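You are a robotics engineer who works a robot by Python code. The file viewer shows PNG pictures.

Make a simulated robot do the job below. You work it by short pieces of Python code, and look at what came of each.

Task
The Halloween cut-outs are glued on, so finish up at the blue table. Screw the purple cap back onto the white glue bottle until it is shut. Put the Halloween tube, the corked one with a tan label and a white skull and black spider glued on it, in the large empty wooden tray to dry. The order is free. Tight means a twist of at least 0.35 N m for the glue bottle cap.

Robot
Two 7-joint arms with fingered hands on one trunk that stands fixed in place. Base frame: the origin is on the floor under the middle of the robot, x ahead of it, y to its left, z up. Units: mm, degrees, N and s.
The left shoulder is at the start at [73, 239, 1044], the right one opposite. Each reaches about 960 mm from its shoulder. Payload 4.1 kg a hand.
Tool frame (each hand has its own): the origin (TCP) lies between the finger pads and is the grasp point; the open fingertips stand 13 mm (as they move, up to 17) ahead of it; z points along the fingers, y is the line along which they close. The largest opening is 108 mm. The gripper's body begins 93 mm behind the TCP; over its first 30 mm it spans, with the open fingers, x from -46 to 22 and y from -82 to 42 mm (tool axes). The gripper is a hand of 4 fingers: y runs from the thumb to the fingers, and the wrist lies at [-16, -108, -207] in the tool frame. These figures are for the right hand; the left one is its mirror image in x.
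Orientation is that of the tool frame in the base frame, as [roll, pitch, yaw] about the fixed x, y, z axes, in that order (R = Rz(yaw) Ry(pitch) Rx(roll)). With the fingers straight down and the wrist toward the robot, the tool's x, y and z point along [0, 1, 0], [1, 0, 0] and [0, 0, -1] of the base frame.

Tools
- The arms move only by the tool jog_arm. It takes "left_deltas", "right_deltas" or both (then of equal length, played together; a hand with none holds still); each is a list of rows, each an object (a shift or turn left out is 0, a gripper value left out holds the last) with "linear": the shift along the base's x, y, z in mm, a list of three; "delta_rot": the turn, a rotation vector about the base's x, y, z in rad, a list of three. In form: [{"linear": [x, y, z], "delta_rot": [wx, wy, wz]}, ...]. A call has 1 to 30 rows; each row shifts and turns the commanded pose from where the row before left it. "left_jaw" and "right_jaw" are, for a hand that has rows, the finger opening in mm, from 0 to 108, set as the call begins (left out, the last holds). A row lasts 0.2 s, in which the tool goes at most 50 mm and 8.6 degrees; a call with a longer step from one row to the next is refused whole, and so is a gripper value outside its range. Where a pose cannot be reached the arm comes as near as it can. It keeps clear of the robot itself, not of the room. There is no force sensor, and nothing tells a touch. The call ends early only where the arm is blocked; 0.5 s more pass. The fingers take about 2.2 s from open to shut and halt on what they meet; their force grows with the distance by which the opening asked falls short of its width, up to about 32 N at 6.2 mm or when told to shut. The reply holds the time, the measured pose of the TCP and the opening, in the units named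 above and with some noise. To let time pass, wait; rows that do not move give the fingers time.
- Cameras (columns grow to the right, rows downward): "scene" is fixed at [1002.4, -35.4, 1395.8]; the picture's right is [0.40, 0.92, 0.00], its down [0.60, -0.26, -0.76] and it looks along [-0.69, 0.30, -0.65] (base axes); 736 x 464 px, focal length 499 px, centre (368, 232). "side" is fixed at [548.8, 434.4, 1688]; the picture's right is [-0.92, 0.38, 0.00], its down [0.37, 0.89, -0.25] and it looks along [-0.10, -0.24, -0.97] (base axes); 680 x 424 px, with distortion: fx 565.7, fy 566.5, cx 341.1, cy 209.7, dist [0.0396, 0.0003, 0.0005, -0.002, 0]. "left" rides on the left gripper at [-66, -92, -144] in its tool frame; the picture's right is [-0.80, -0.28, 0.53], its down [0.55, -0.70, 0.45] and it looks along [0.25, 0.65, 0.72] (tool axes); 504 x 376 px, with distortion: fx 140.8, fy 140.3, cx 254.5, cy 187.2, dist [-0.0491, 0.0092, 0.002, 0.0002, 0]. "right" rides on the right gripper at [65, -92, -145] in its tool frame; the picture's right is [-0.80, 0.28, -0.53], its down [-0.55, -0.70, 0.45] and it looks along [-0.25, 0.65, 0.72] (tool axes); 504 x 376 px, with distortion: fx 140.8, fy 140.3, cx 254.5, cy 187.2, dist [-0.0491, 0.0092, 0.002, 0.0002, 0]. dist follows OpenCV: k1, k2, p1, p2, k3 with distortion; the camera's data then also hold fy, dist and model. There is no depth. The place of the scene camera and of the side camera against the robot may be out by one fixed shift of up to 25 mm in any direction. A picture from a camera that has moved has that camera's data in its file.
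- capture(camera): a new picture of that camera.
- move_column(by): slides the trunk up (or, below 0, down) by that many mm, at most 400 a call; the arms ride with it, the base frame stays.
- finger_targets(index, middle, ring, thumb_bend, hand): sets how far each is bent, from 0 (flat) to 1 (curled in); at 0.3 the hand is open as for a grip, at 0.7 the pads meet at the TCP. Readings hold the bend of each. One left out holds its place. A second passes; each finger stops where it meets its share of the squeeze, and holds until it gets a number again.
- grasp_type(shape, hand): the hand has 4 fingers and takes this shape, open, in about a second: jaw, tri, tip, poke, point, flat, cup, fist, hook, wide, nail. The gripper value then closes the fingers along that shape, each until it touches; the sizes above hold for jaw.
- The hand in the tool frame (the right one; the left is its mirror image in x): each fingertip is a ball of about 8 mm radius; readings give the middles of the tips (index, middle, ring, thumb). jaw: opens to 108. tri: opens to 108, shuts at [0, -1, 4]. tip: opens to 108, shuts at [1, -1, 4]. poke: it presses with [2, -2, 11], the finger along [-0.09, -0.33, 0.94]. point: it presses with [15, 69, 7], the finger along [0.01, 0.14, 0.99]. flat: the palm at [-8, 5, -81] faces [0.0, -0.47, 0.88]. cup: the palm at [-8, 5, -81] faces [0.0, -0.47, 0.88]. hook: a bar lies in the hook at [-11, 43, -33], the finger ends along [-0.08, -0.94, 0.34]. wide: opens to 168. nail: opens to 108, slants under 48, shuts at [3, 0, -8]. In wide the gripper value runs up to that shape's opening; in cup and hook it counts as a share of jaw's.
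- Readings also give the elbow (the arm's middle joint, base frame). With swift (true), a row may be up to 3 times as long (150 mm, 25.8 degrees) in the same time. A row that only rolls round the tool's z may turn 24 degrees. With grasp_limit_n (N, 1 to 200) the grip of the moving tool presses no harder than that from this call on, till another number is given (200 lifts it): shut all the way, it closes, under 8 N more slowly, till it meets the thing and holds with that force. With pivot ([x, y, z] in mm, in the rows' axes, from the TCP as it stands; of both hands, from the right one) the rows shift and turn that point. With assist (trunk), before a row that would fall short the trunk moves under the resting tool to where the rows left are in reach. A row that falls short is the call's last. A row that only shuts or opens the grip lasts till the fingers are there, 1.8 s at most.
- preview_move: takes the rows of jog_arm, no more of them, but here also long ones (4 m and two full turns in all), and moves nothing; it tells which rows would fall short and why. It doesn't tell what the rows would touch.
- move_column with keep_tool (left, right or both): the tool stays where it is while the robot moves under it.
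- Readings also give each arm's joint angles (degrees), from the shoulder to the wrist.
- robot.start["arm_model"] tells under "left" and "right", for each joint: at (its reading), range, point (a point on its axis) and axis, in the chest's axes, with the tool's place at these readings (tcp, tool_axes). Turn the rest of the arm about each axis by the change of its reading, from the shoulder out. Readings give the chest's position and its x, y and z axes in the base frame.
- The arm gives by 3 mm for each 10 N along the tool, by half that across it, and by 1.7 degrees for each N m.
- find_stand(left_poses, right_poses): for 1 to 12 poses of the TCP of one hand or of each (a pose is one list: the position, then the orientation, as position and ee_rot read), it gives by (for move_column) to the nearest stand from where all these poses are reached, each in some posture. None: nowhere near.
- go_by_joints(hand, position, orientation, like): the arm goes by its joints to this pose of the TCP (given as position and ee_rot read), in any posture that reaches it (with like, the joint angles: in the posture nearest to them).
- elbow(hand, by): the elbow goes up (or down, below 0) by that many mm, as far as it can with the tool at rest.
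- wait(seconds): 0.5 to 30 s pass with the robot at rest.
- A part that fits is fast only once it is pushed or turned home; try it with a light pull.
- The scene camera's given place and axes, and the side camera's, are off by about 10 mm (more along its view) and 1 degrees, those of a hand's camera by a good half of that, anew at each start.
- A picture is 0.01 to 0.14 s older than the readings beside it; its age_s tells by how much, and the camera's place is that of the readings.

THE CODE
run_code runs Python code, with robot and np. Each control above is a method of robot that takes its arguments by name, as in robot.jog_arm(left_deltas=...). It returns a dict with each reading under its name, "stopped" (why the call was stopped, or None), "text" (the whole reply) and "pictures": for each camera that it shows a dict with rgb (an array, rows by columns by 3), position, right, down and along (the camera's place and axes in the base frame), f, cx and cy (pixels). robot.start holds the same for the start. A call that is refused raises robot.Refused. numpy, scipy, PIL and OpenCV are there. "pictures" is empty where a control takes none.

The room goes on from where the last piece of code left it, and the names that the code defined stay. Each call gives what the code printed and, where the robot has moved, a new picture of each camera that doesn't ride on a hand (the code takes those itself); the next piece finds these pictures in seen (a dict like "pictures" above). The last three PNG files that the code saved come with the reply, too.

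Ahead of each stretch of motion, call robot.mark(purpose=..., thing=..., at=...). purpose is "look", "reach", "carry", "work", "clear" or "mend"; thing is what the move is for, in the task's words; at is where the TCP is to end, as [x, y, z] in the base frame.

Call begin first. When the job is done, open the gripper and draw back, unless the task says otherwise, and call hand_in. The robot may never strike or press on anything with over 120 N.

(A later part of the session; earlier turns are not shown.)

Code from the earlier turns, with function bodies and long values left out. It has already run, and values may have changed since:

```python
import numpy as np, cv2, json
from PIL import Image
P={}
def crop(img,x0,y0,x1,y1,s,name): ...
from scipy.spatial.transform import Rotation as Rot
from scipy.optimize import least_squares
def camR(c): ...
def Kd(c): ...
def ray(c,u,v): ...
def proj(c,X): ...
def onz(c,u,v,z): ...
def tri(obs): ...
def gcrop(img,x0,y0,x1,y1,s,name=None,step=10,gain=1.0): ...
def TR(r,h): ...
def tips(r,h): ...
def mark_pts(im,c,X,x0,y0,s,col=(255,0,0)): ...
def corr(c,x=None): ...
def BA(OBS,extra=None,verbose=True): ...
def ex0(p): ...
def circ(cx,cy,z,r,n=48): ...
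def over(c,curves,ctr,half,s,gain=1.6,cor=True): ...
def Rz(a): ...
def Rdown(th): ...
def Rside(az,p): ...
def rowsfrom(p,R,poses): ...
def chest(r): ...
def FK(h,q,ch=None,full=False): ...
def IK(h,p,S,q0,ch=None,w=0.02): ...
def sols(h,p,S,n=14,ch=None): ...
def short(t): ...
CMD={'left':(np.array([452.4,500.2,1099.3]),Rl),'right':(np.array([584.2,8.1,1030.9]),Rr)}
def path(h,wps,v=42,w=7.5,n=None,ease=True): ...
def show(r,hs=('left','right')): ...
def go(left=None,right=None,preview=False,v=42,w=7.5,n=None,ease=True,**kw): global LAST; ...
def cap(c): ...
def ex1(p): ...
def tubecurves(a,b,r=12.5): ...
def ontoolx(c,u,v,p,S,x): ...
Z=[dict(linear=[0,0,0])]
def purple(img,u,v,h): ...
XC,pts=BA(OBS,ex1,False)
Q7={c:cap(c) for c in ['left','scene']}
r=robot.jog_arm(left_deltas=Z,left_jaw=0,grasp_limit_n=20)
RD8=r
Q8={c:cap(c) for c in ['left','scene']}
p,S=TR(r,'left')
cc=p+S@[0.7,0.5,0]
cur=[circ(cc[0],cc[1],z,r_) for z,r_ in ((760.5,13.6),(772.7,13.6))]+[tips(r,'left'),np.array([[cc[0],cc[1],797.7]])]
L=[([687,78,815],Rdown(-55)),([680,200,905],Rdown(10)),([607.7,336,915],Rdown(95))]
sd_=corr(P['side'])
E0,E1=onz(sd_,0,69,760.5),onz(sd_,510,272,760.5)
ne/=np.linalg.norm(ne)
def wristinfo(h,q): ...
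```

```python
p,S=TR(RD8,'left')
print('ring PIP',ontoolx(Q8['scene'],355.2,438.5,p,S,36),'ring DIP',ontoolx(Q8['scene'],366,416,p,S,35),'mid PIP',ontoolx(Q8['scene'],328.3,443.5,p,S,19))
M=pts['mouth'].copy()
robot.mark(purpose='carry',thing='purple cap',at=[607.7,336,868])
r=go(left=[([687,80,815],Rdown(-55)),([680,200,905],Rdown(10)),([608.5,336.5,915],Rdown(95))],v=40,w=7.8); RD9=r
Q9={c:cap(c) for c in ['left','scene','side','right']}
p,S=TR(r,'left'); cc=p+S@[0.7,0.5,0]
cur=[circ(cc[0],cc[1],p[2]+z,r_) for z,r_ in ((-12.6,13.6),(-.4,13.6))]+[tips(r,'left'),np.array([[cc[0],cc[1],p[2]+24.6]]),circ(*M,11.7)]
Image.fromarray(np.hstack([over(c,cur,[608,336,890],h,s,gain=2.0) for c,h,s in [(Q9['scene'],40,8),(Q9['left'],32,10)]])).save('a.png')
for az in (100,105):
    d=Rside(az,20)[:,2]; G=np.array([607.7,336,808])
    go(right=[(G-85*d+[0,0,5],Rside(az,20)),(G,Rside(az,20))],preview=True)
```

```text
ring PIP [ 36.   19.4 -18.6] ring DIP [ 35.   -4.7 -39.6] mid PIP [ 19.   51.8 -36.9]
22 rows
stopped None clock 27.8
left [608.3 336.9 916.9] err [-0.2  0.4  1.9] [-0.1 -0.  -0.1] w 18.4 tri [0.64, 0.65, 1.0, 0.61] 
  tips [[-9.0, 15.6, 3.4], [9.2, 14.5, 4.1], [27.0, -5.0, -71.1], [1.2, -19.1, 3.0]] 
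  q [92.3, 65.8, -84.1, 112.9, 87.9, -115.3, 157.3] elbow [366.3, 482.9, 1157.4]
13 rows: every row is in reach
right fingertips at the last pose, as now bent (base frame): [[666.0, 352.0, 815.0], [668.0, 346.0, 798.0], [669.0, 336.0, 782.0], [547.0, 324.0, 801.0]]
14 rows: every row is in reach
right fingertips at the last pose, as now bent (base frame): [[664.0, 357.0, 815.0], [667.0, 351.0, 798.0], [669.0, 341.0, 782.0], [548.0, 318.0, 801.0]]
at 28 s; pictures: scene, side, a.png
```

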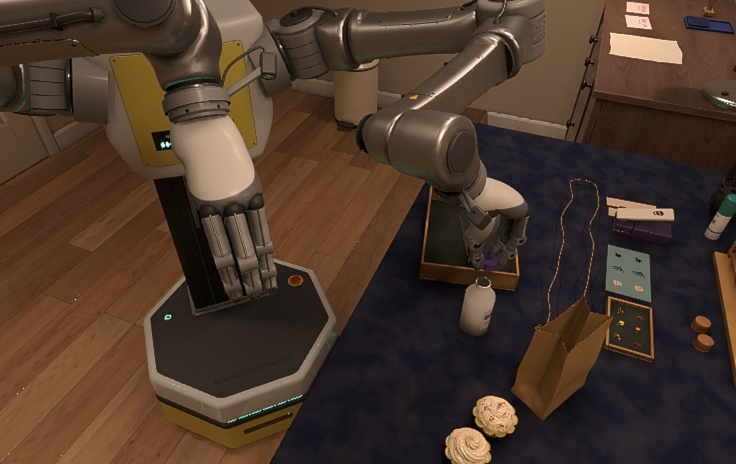

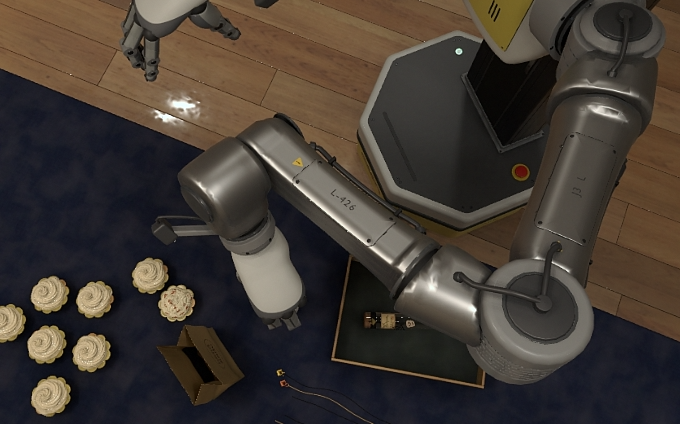

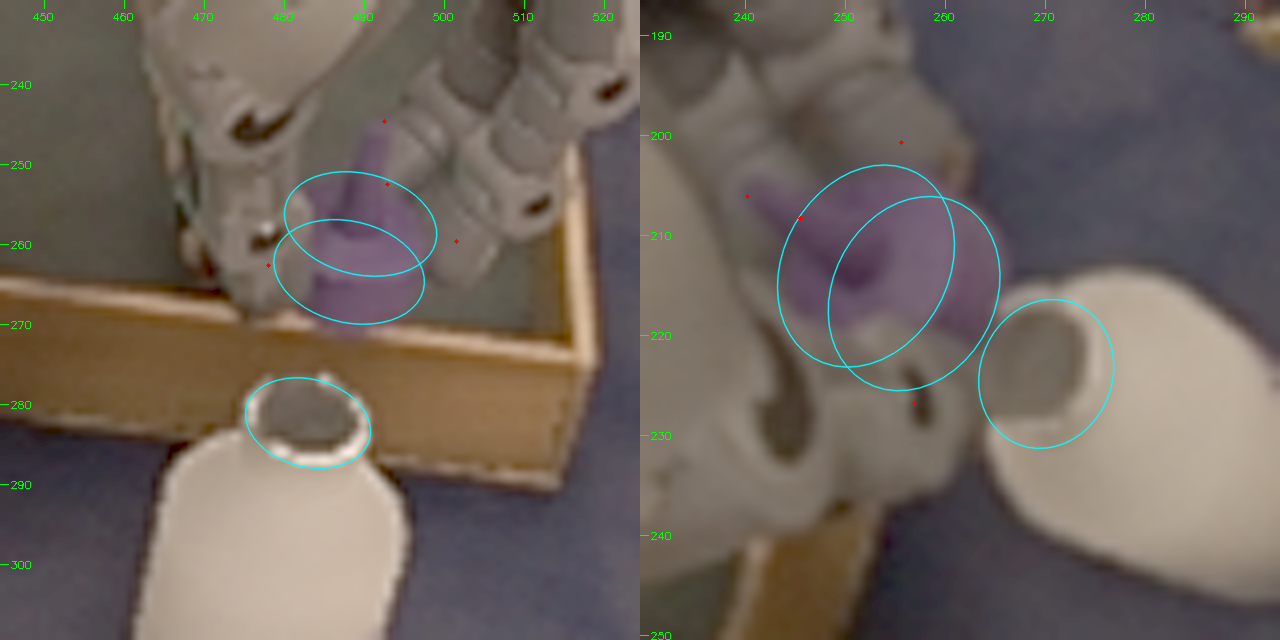

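```python
RS=Rside(105,20); d=RS[:,2]
G=np.array([607.6,336.2,811])-4.5*np.array([d[0],d[1],0])/np.cos(np.radians(20))**2
print(G)
robot.mark(purpose='reach',thing='white glue bottle',at=G.tolist())
r=robot.grasp_type(shape='tri',hand='right')
r=go(right=[(G-70*d+[0,0,0],RS)],v=36,w=7,right_jaw=80); RD10=r
show(r)
Q10={c:cap(c) for c in ['left','scene','side','right']}
p,S=TR(r,'left'); cc=p+S@[0.7,0.5,0]
cur=[circ(cc[0],cc[1],p[2]+z,r_) for z,r_ in ((-12.6,13.6),(-.4,13.6))]+[tips(r,'left'),tips(r,'right'),np.array([[cc[0],cc[1],p[2]+24.6]]),circ(*M,11.7),circ(M[0],M[1],760.5,23)]
Image.fromarray(over(Q10['right'],cur,[608,336,850],75,7,gain=1.8)).save('a.png')
Image.fromarray(cv2.resize(Q10['right']['rgb'],None,fx=2,fy=2,interpolation=cv2.INTER_CUBIC)).save('b.png')
```

```text
[608.8 331.6 811. ]
12 rows
stopped None clock 31.8
right [626.5 267.3 834.8] err [ 0.6 -0.7 -0.1] [ 0.1 -0.  -0.1] w 80.4 tri [0.41, 0.41, 0.95, 0.39] 
  tips [[9.9, 47.3, 4.3], [-10.7, 47.0, 4.7], [-27.8, -7.8, -59.0], [-4.9, -48.1, 3.3]] 
  q [68.3, 19.9, -71.9, 71.4, -90.4, 8.7, -121.2] elbow [450.5, -262.6, 925.4]
stopped None clock 31.8
left [608.7 337.3 916.5] err [0.2 0.8 1.5] [-0.1  0.2 -0.2] w 18.8 tri [0.65, 0.65, 1.0, 0.61] 
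  tips [[-8.7, 14.6, 3.7], [9.2, 14.5, 4.1], [27.0, -5.0, -71.1], [1.2, -19.1, 3.0]] 
  q [92.3, 65.8, -84.1, 112.8, 87.9, -115.4, 157.2] elbow [366.3, 482.9, 1157.4]
right [626.5 267.3 834.8] err [ 0.6 -0.7 -0.1] [ 0.1 -0.  -0.1] w 80.4 tri [0.41, 0.41, 0.95, 0.39] 
  tips [[9.9, 47.3, 4.3], [-10.7, 47.0, 4.7], [-27.8, -7.8, -59.0], [-4.9, -48.1, 3.3]] 
  q [68.3, 19.9, -71.9, 71.4, -90.4, 8.7, -121.2] elbow [450.5, -262.6, 925.4]
at 32 s; pictures: scene, side, a.png, b.png
```

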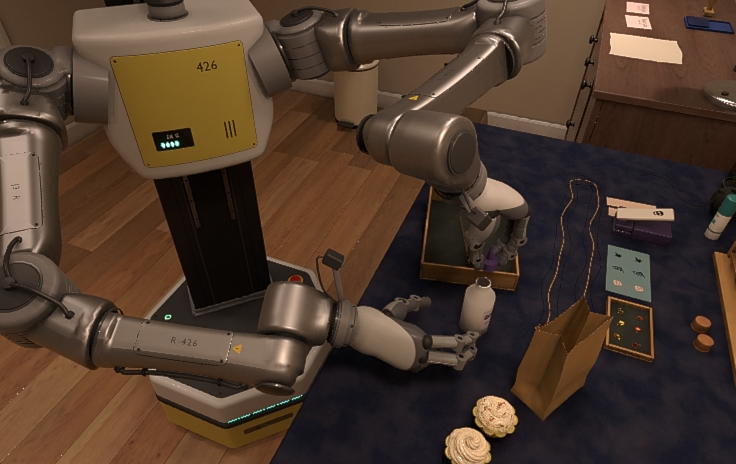

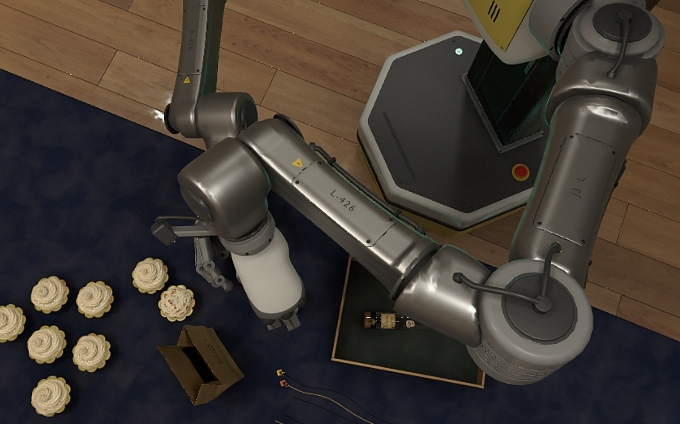

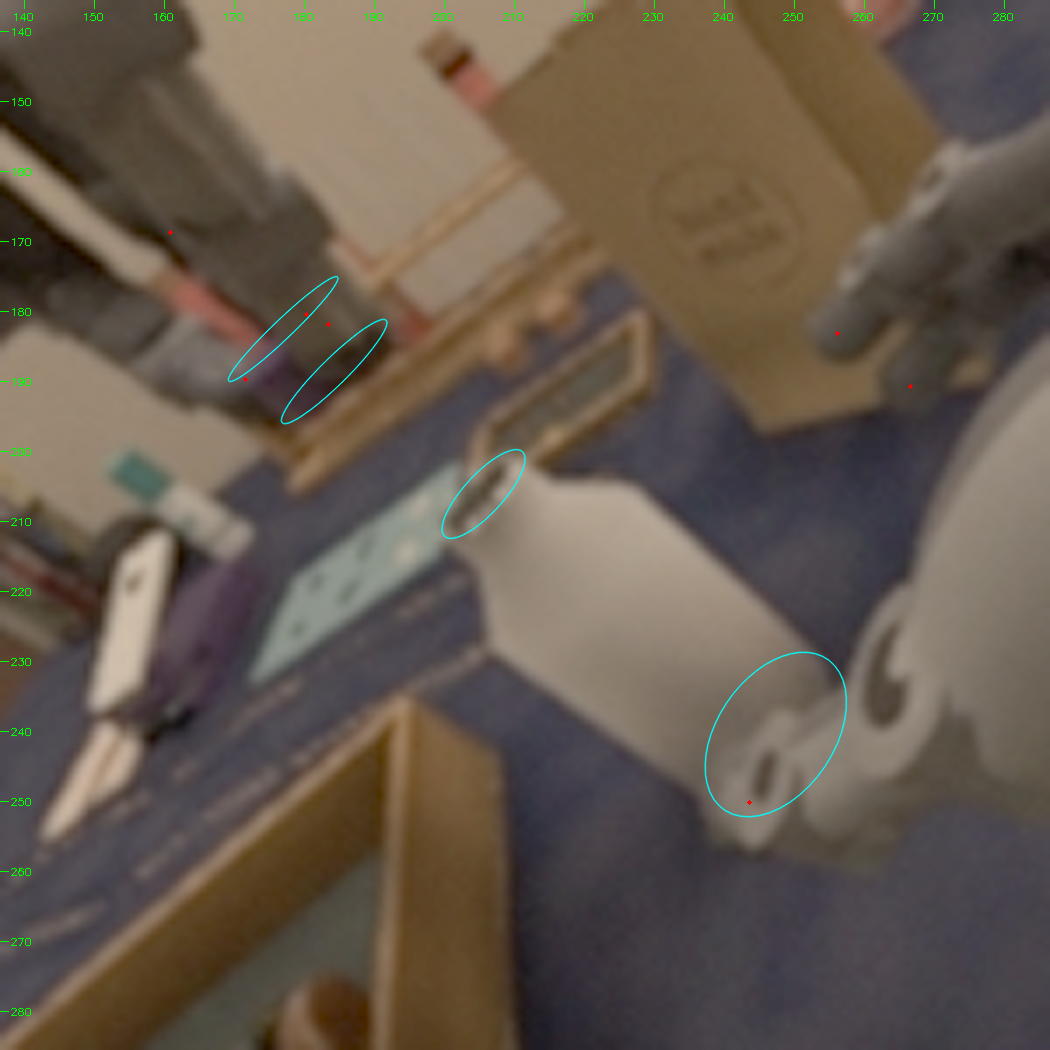

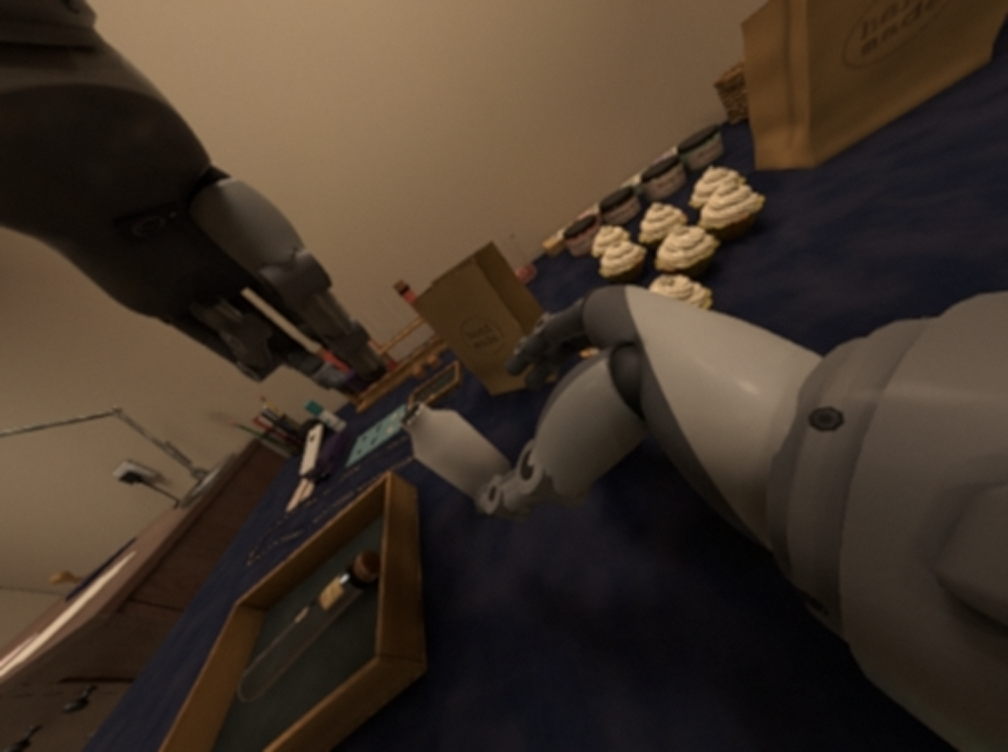

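```python
q,e=IK('right',G,RS,np.array(RD10['right_joint angles']),w=.05); J,f=wristinfo('right',q); print(q,e,J[3],J[5],f)
assert f[2]>835
r=go(right=[(G+[-.5,.5,0],RS)],v=16); RD11=r
Q11={c:cap(c) for c in ['left','scene','side','right']}
def bottle(x,y,z0=760.5): return [circ(x,y,z0+104.1,11.7),circ(x,y,z0,23),circ(x,y,z0+80,23)]
cur=bottle(M[0],M[1])+[tips(r,'right')]
Image.fromarray(np.hstack([over(Q11[c],cur,[608,330,820],h,s,gain=1.8) for c,h,s in [('scene',50,6),('right',60,5),('left',50,6)]])).save('a.png')
```

```text
[  68.8   10.3  -72.8   62.5  -96.     7.2 -117.3] 0.06624929064253644 [ 445.2 -199.   912.4] [556.2 110.4 866.5] [612.   80.9 850.4]
6 rows
stopped None clock 33.6
right [609.8 332.4 809.7] err [ 1.5  0.3 -1.3] [ 0.2  0.  -0.2] w 80.4 tri [0.41, 0.41, 0.95, 0.39] 
  tips [[9.9, 47.3, 4.3], [-10.7, 47.0, 4.7], [-27.8, -7.8, -59.0], [-4.9, -48.1, 3.3]] 
  q [68.3, 10.3, -70.9, 63.7, -103.1, 8.6, -111.6] elbow [444.3, -200.5, 912.2]
at 34 s; pictures: scene, side, a.png
```

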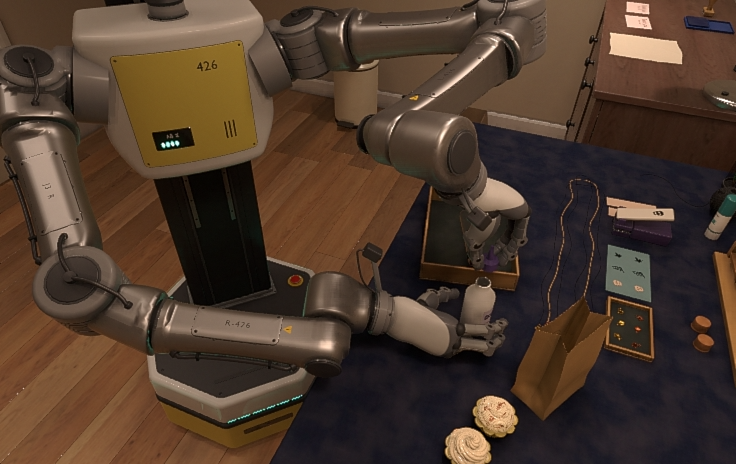

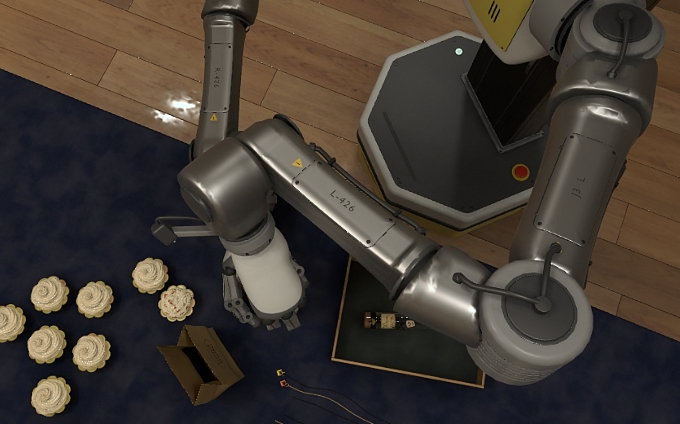

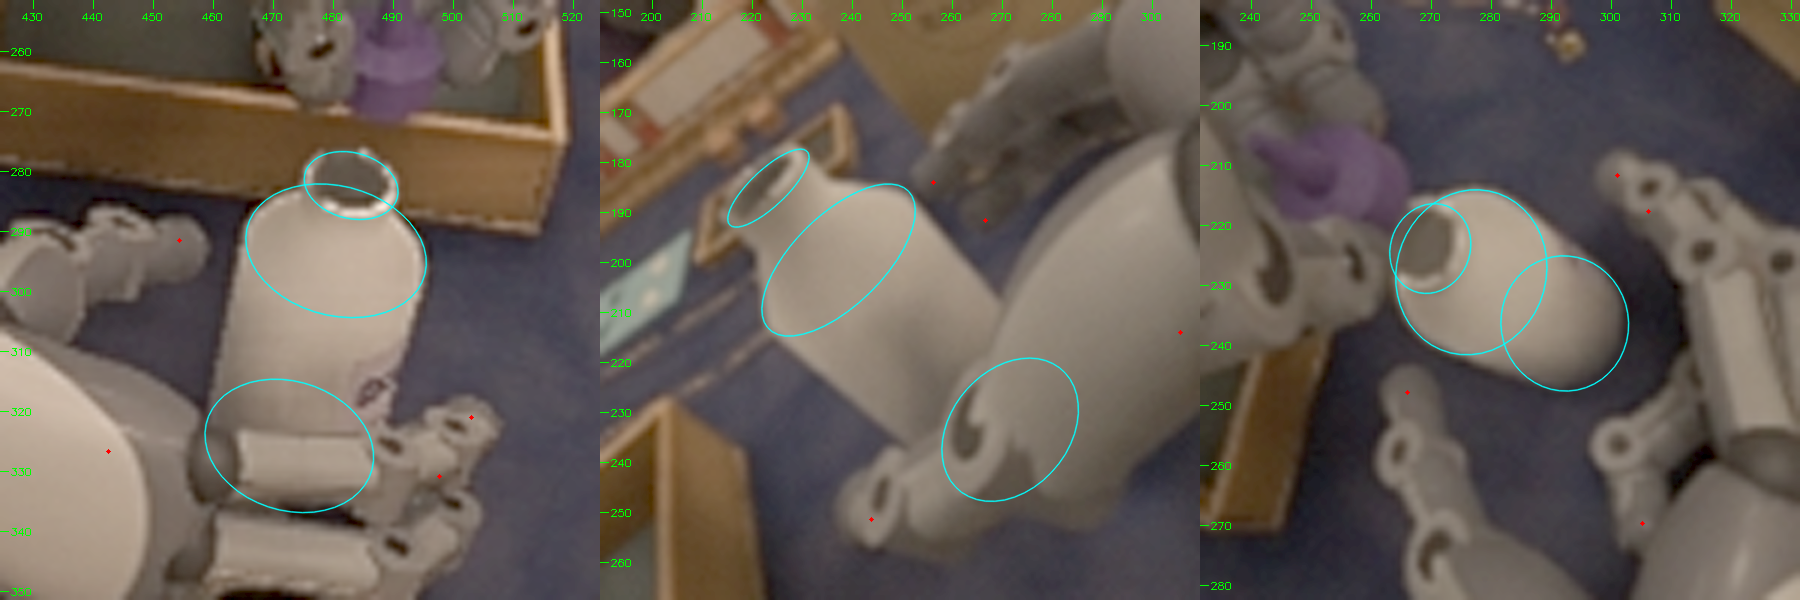

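```python
r=robot.jog_arm(right_deltas=Z*3,right_jaw=0,grasp_limit_n=26); LAST=r; show(r); RD12=r
Q12={c:cap(c) for c in ['left','scene','side','right']}
cur=bottle(M[0],M[1])+[tips(r,'right')]
Image.fromarray(np.hstack([over(Q12[c],cur,[608,330,820],h,s,gain=1.8) for c,h,s in [('scene',50,6),('right',60,5),('left',50,6)]])).save('a.png')
p,S=TR(r,'left'); cc=p+S@[0.7,0.5,0]
cur=[circ(cc[0],cc[1],p[2]+z,r_) for z,r_ in ((-12.6,13.6),(-.4,13.6))]+[tips(r,'left'),np.array([[cc[0],cc[1],p[2]+24.6]]),circ(*M,11.7)]
Image.fromarray(np.hstack([over(Q12[c],cur,[608,336,895],h,s,gain=1.8) for c,h,s in [('scene',30,10),('right',50,6),('left',30,10)]])).save('b.png')
```

```text
stopped None clock 36.1
left [608.7 337.4 916.4] err [0.2 0.9 1.4] [-0.1  0.2 -0.2] w 18.9 tri [0.65, 0.65, 1.0, 0.61] 
  tips [[-10.2, 14.7, 3.9], [9.3, 14.3, 3.7], [27.0, -5.0, -71.1], [1.2, -19.2, 2.5]] 
  q [92.3, 65.8, -84.1, 112.8, 87.9, -115.4, 157.2] elbow [366.3, 482.9, 1157.4]
right [609.8 332.2 809.9] err [ 1.5  0.1 -1.1] [ 0.2  0.  -0.2] w 36.1 tri [0.57, 0.58, 0.99, 0.55] 
  tips [[8.6, 25.9, 3.5], [-10.1, 24.4, 3.7], [-27.0, -7.5, -65.5], [-1.7, -29.0, 2.4]] 
  q [68.3, 10.4, -70.9, 63.7, -103.1, 8.6, -111.6] elbow [444.3, -200.5, 912.2]
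at 36 s; pictures: scene, side, a.png, b.png
```

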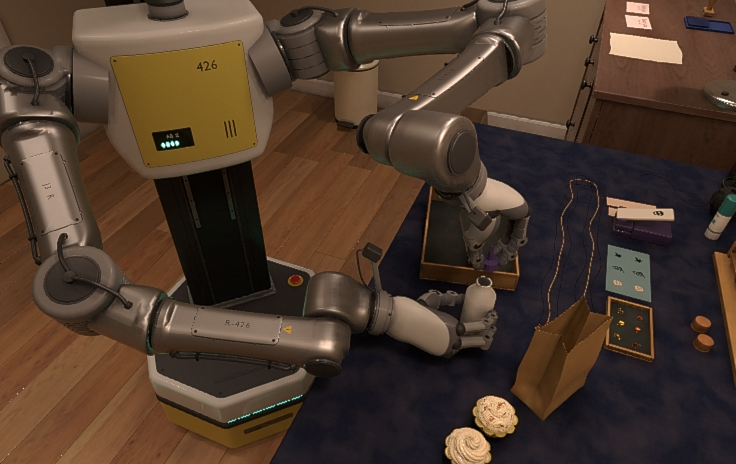

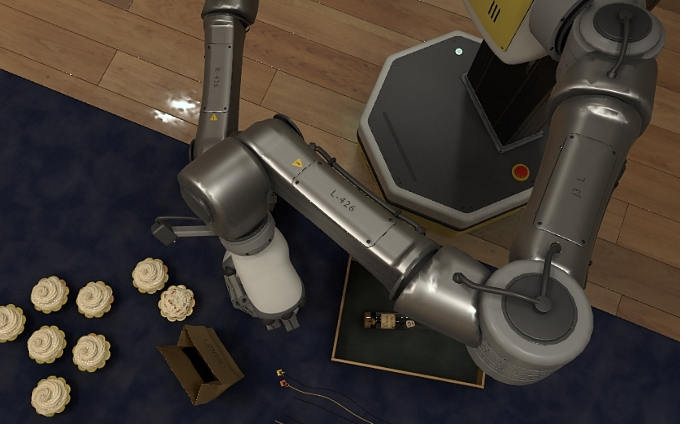

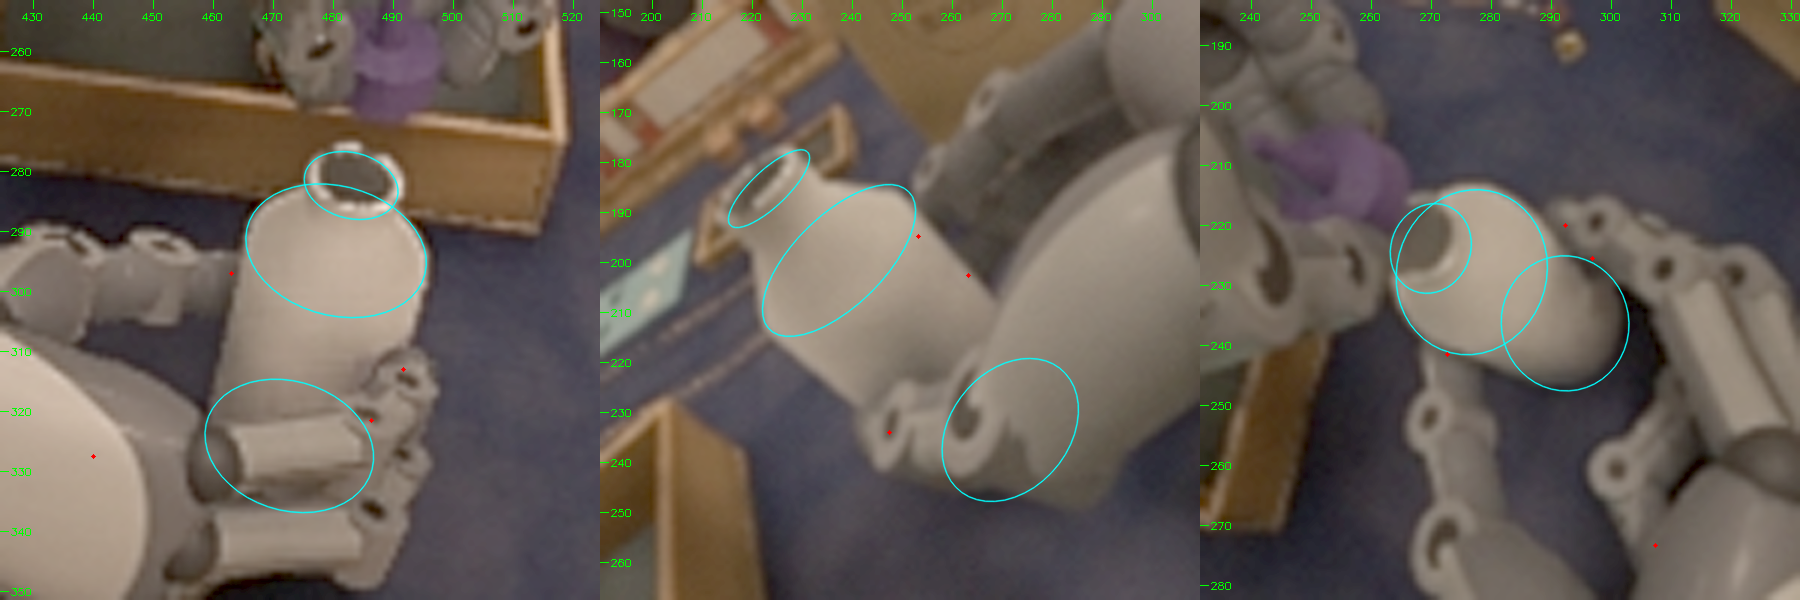

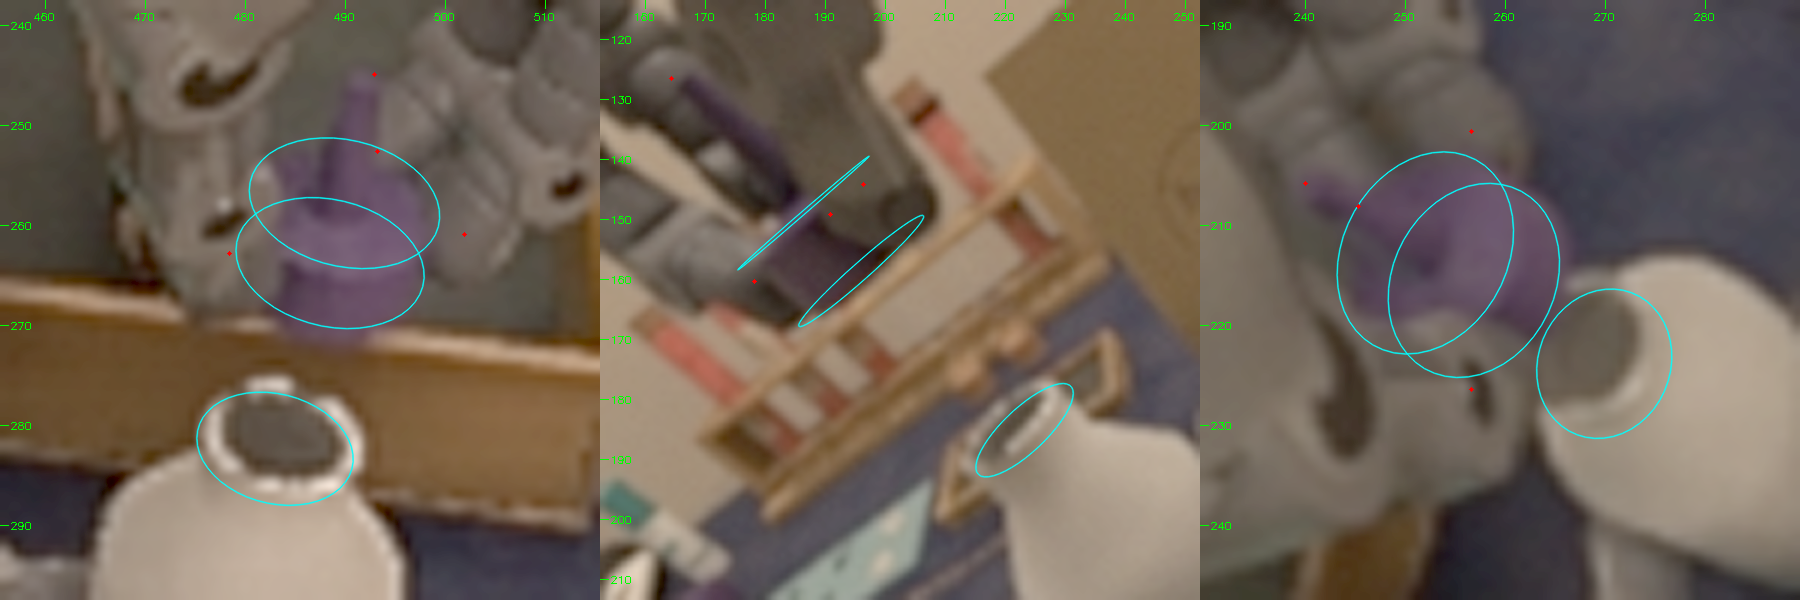

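```python
def avg(c,n=6):
    L=[cap(c) for i in range(n)]; o=dict(L[-1])
    o['rgb']=np.clip(np.mean([l['rgb'].astype(float) for l in L],0)+.5,0,255).astype(np.uint8)
    for k in ['position','right','down','along']: o[k]=np.mean([l[k] for l in L],0)
    return o
A1={c:avg(c) for c in ['scene','right','left']}
gcrop(A1['scene']['rgb'],462,235,512,295,16,'a.png',step=5,gain=1.8)
gcrop(A1['right']['rgb'],155,115,245,205,11,'b.png',step=5,gain=2.2)
gcrop(A1['left']['rgb'],232,192,292,242,16,'c.png',step=5,gain=1.8)
for c in A1: print(c,A1[c]['position'])
```

```text
scene [1002.4  -35.4 1395.8]
right [550.8 198.7 921.3]
left [ 681.9  251.5 1059.1]
at 36 s; pictures: a.png, b.png, c.png
```

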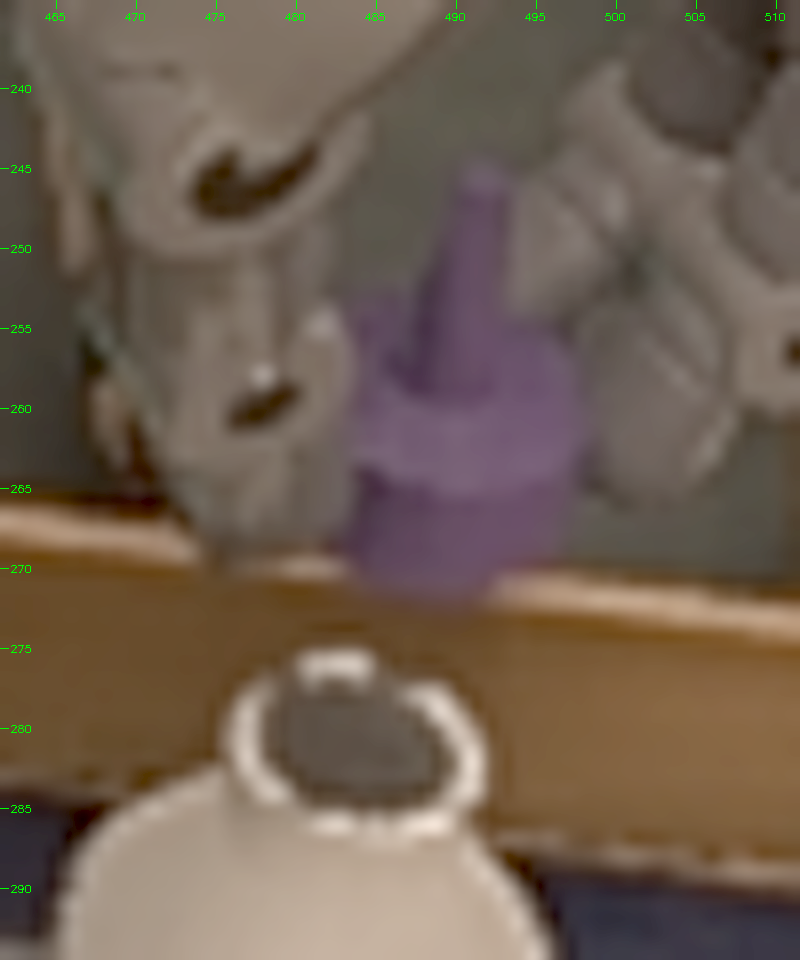

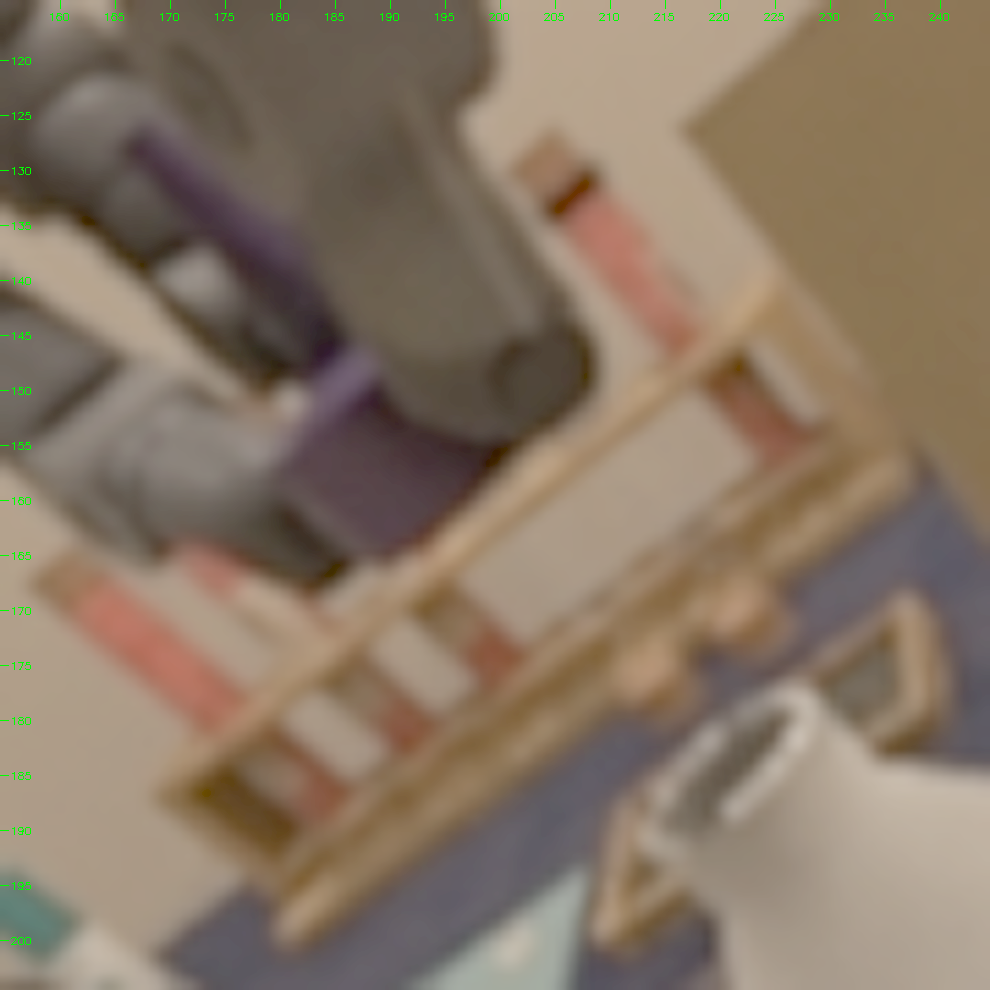

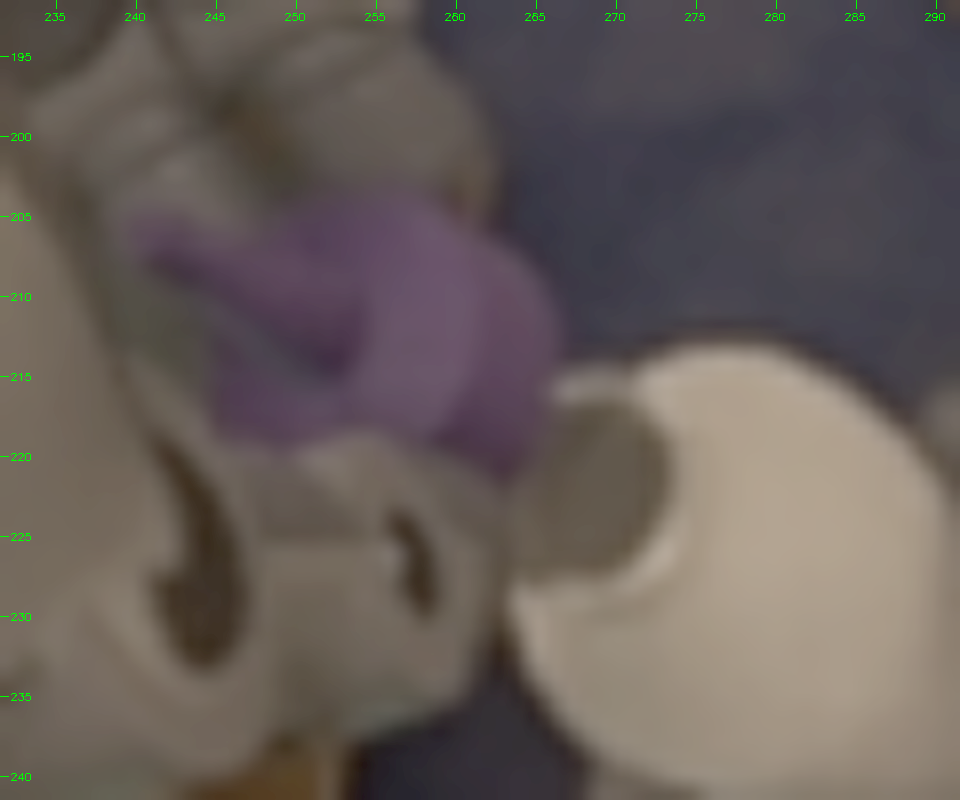

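```python
C1={k:corr(v) for k,v in A1.items()}
print('mouth',tri([(C1['scene'],483.8,281.1),(C1['right'],221.5,184.8),(C1['left'],267.9,222.2)]))
print('mouth sr',tri([(C1['scene'],483.8,281.1),(C1['right'],221.5,184.8)]))
print('tip',tri([(C1['scene'],491.6,245.7),(C1['right'],167,126.7),(C1['left'],240.7,206.2)]))
print('tip sr',tri([(C1['scene'],491.6,245.7),(C1['right'],167,126.7)]))
def capmodel(v,rad=13.6,hs=12.2,n=180):
    R=Rot.from_rotvec(np.radians([v[3],v[4],0])).as_matrix(); b=np.array(v[:3])
    return dict(bot=b+circ(0,0,0,rad,n)@R.T,top=b+circ(0,0,hs,rad,n)@R.T,tip=b+R@[0,0,37.3])
def dcurve(P2,uv):
    a,b=P2[:-1],P2[1:];d=b-a;t=np.clip(((uv-a)*d).sum(1)/(d*d).sum(1),0,1);e=uv-(a+t[:,None]*d);i=np.argmin((e*e).sum(1))
    return (d[i,0]*e[i,1]-d[i,1]*e[i,0])/np.linalg.norm(d[i])
E1_={'scene':dict(tip=(491.6,245.7),top=[(498,260.5),(495,264),(490,265.2),(485,264.2),(484,253.3),(496,255.5)],bot=[(488,272),(484,271),(493,271),(496.3,268)]),
 'left':dict(tip=(240.7,206.2),top=[(255,203.3),(260.5,207),(261.7,212),(260.3,217),(250,204.5),(244.7,215)],bot=[(266.5,212),(265.5,217),(264,208),(263.5,221.5)]),
 'right':dict(tip=(167,126.7),top=[(180,156.5),(184,153.3),(189,149)],bot=[(188.5,165.7),(193,163),(199,157)])}
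def fitcap(C,E,v0):
    def f(v):
        m=capmodel(v,v[5],v[6]);r=[(v[5]-13.6)/.5,(v[6]-12.2)/1]
        for c,e in E.items():
            if 'tip' in e: r+=list((proj(C[c],m['tip'])-e['tip'])/.5)
            for k in ('top','bot'):
                P2=proj(C[c],m[k]); r+=[dcurve(P2,np.array(u))/.6 for u in e.get(k,[])]
        return np.array(r)
    s=least_squares(f,np.r_[v0,13.6,12.2]); print('fit',np.round(s.x,2),'rms',np.sqrt(np.mean(s.fun**2)).round(2),'sd',np.sqrt(np.diag(np.linalg.inv(s.jac.T@s.jac)))); return s.x
v=fitcap(C1,E1_,[608,337,903,0,0])
v2=fitcap(C1,{k:E1_[k] for k in ('scene','right')},[608,337,903,0,0])
p,S=TR(RD12,'left'); print('in tool',S.T@(v[:3]-p),S.T@(v2[:3]-p))
m=capmodel(v,v[5],v[6]);cur=[m['bot'],m['top'],m['tip'][None]]
Image.fromarray(np.hstack([over(A1[c],cur,[608,336,905],h,s,gain=2) for c,h,s in [('scene',25,12),('right',37,8+4/37),('left',25,12)]])).save('a.png')
```

```text
mouth (array([606.7, 338.3, 865.7]), [array([ 0.1, -0.2]), array([-0.6,  0.2]), array([0.6, 0.3])])
mouth sr (array([607.1, 337.8, 865.6]), [array([-0.1,  0.1]), array([-0.1, -0. ])])
tip (array([608.4, 336.4, 940.2]), [array([0.6, 0.2]), array([-1. , -0.1]), array([0.3, 0.7])])
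tip sr (array([608.2, 335.6, 939.9]), [array([0. , 0.4]), array([-0.7, -0.1])])
fit [608.6 336.5 902.7  -0.4   0.2  13.4  12.1] rms 0.87 sd [0.5 0.4 0.2 0.9 0.9 0.3 0.3]
fit [608.4 335.5 902.2  -0.3   0.   13.5  12.6] rms 0.63 sd [0.7 0.6 0.3 1.2 1.2 0.3 0.4]
in tool [ 0.1 -0.9 13.7] [ 0.4 -1.8 14.2]
at 36 s; pictures: a.png
```

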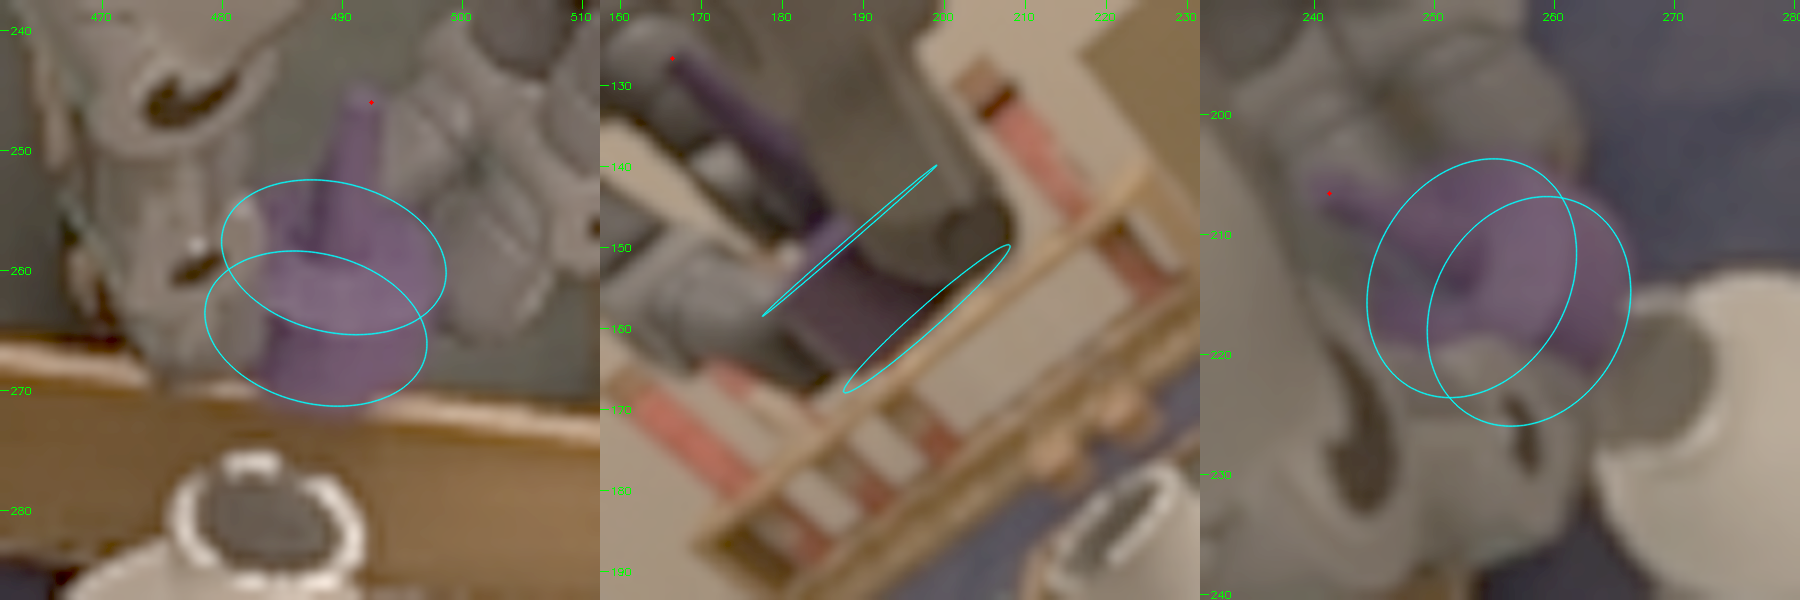

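```python
robot.mark(purpose='carry',thing='purple cap',at=[607,339.4,873])
pc=CMD['left'][0]+[-1.7,2.0,-33.8]
r=go(left=[(pc,Rdown(95))],v=12); RD13=r
A2={c:avg(c,4) for c in ['scene','right','left']}
C2={k:corr(v_) for k,v_ in A2.items()}
CAPT=np.array([0.2,-1.1,13.7]); M2=np.array([606.9,338.1,865.6])
p,S=TR(r,'left'); b=p+S@CAPT; print('cap bottom',b,'to mouth',M2-b)
m=capmodel(np.r_[b,0,0],13.4,12.1);cur=[m['bot'],m['top'],m['tip'][None],circ(*M2,11.7)]
top=np.hstack([over(A2[c],cur,[607,338,878],h,s,gain=2) for c,h,s in [('scene',25,12),('right',30,10),('left',25,12)]])
bot=np.hstack([over(A2[c],[],[607,338,878],h,s,gain=2) for c,h,s in [('scene',25,12),('right',30,10),('left',25,12)]])
Image.fromarray(np.vstack([top,bot])).save('a.png')
```

```text
5 rows
stopped None clock 38.3
left [606.1 339.1 882.3] err [-0.7  0.6  1.1] [-0.1  0.2 -0.2] w 18.9 tri [0.65, 0.65, 1.0, 0.61] 
  tips [[-10.2, 14.7, 3.9], [9.3, 14.3, 3.7], [27.0, -5.0, -71.1], [1.2, -19.2, 2.5]] 
  q [96.1, 65.2, -94.7, 113.9, 87.9, -107.3, 159.3] elbow [371.0, 477.2, 1171.9]
cap bottom [605.9 338.  868.6] to mouth [ 1.   0.1 -3. ]
at 38 s; pictures: scene, side, a.png
```

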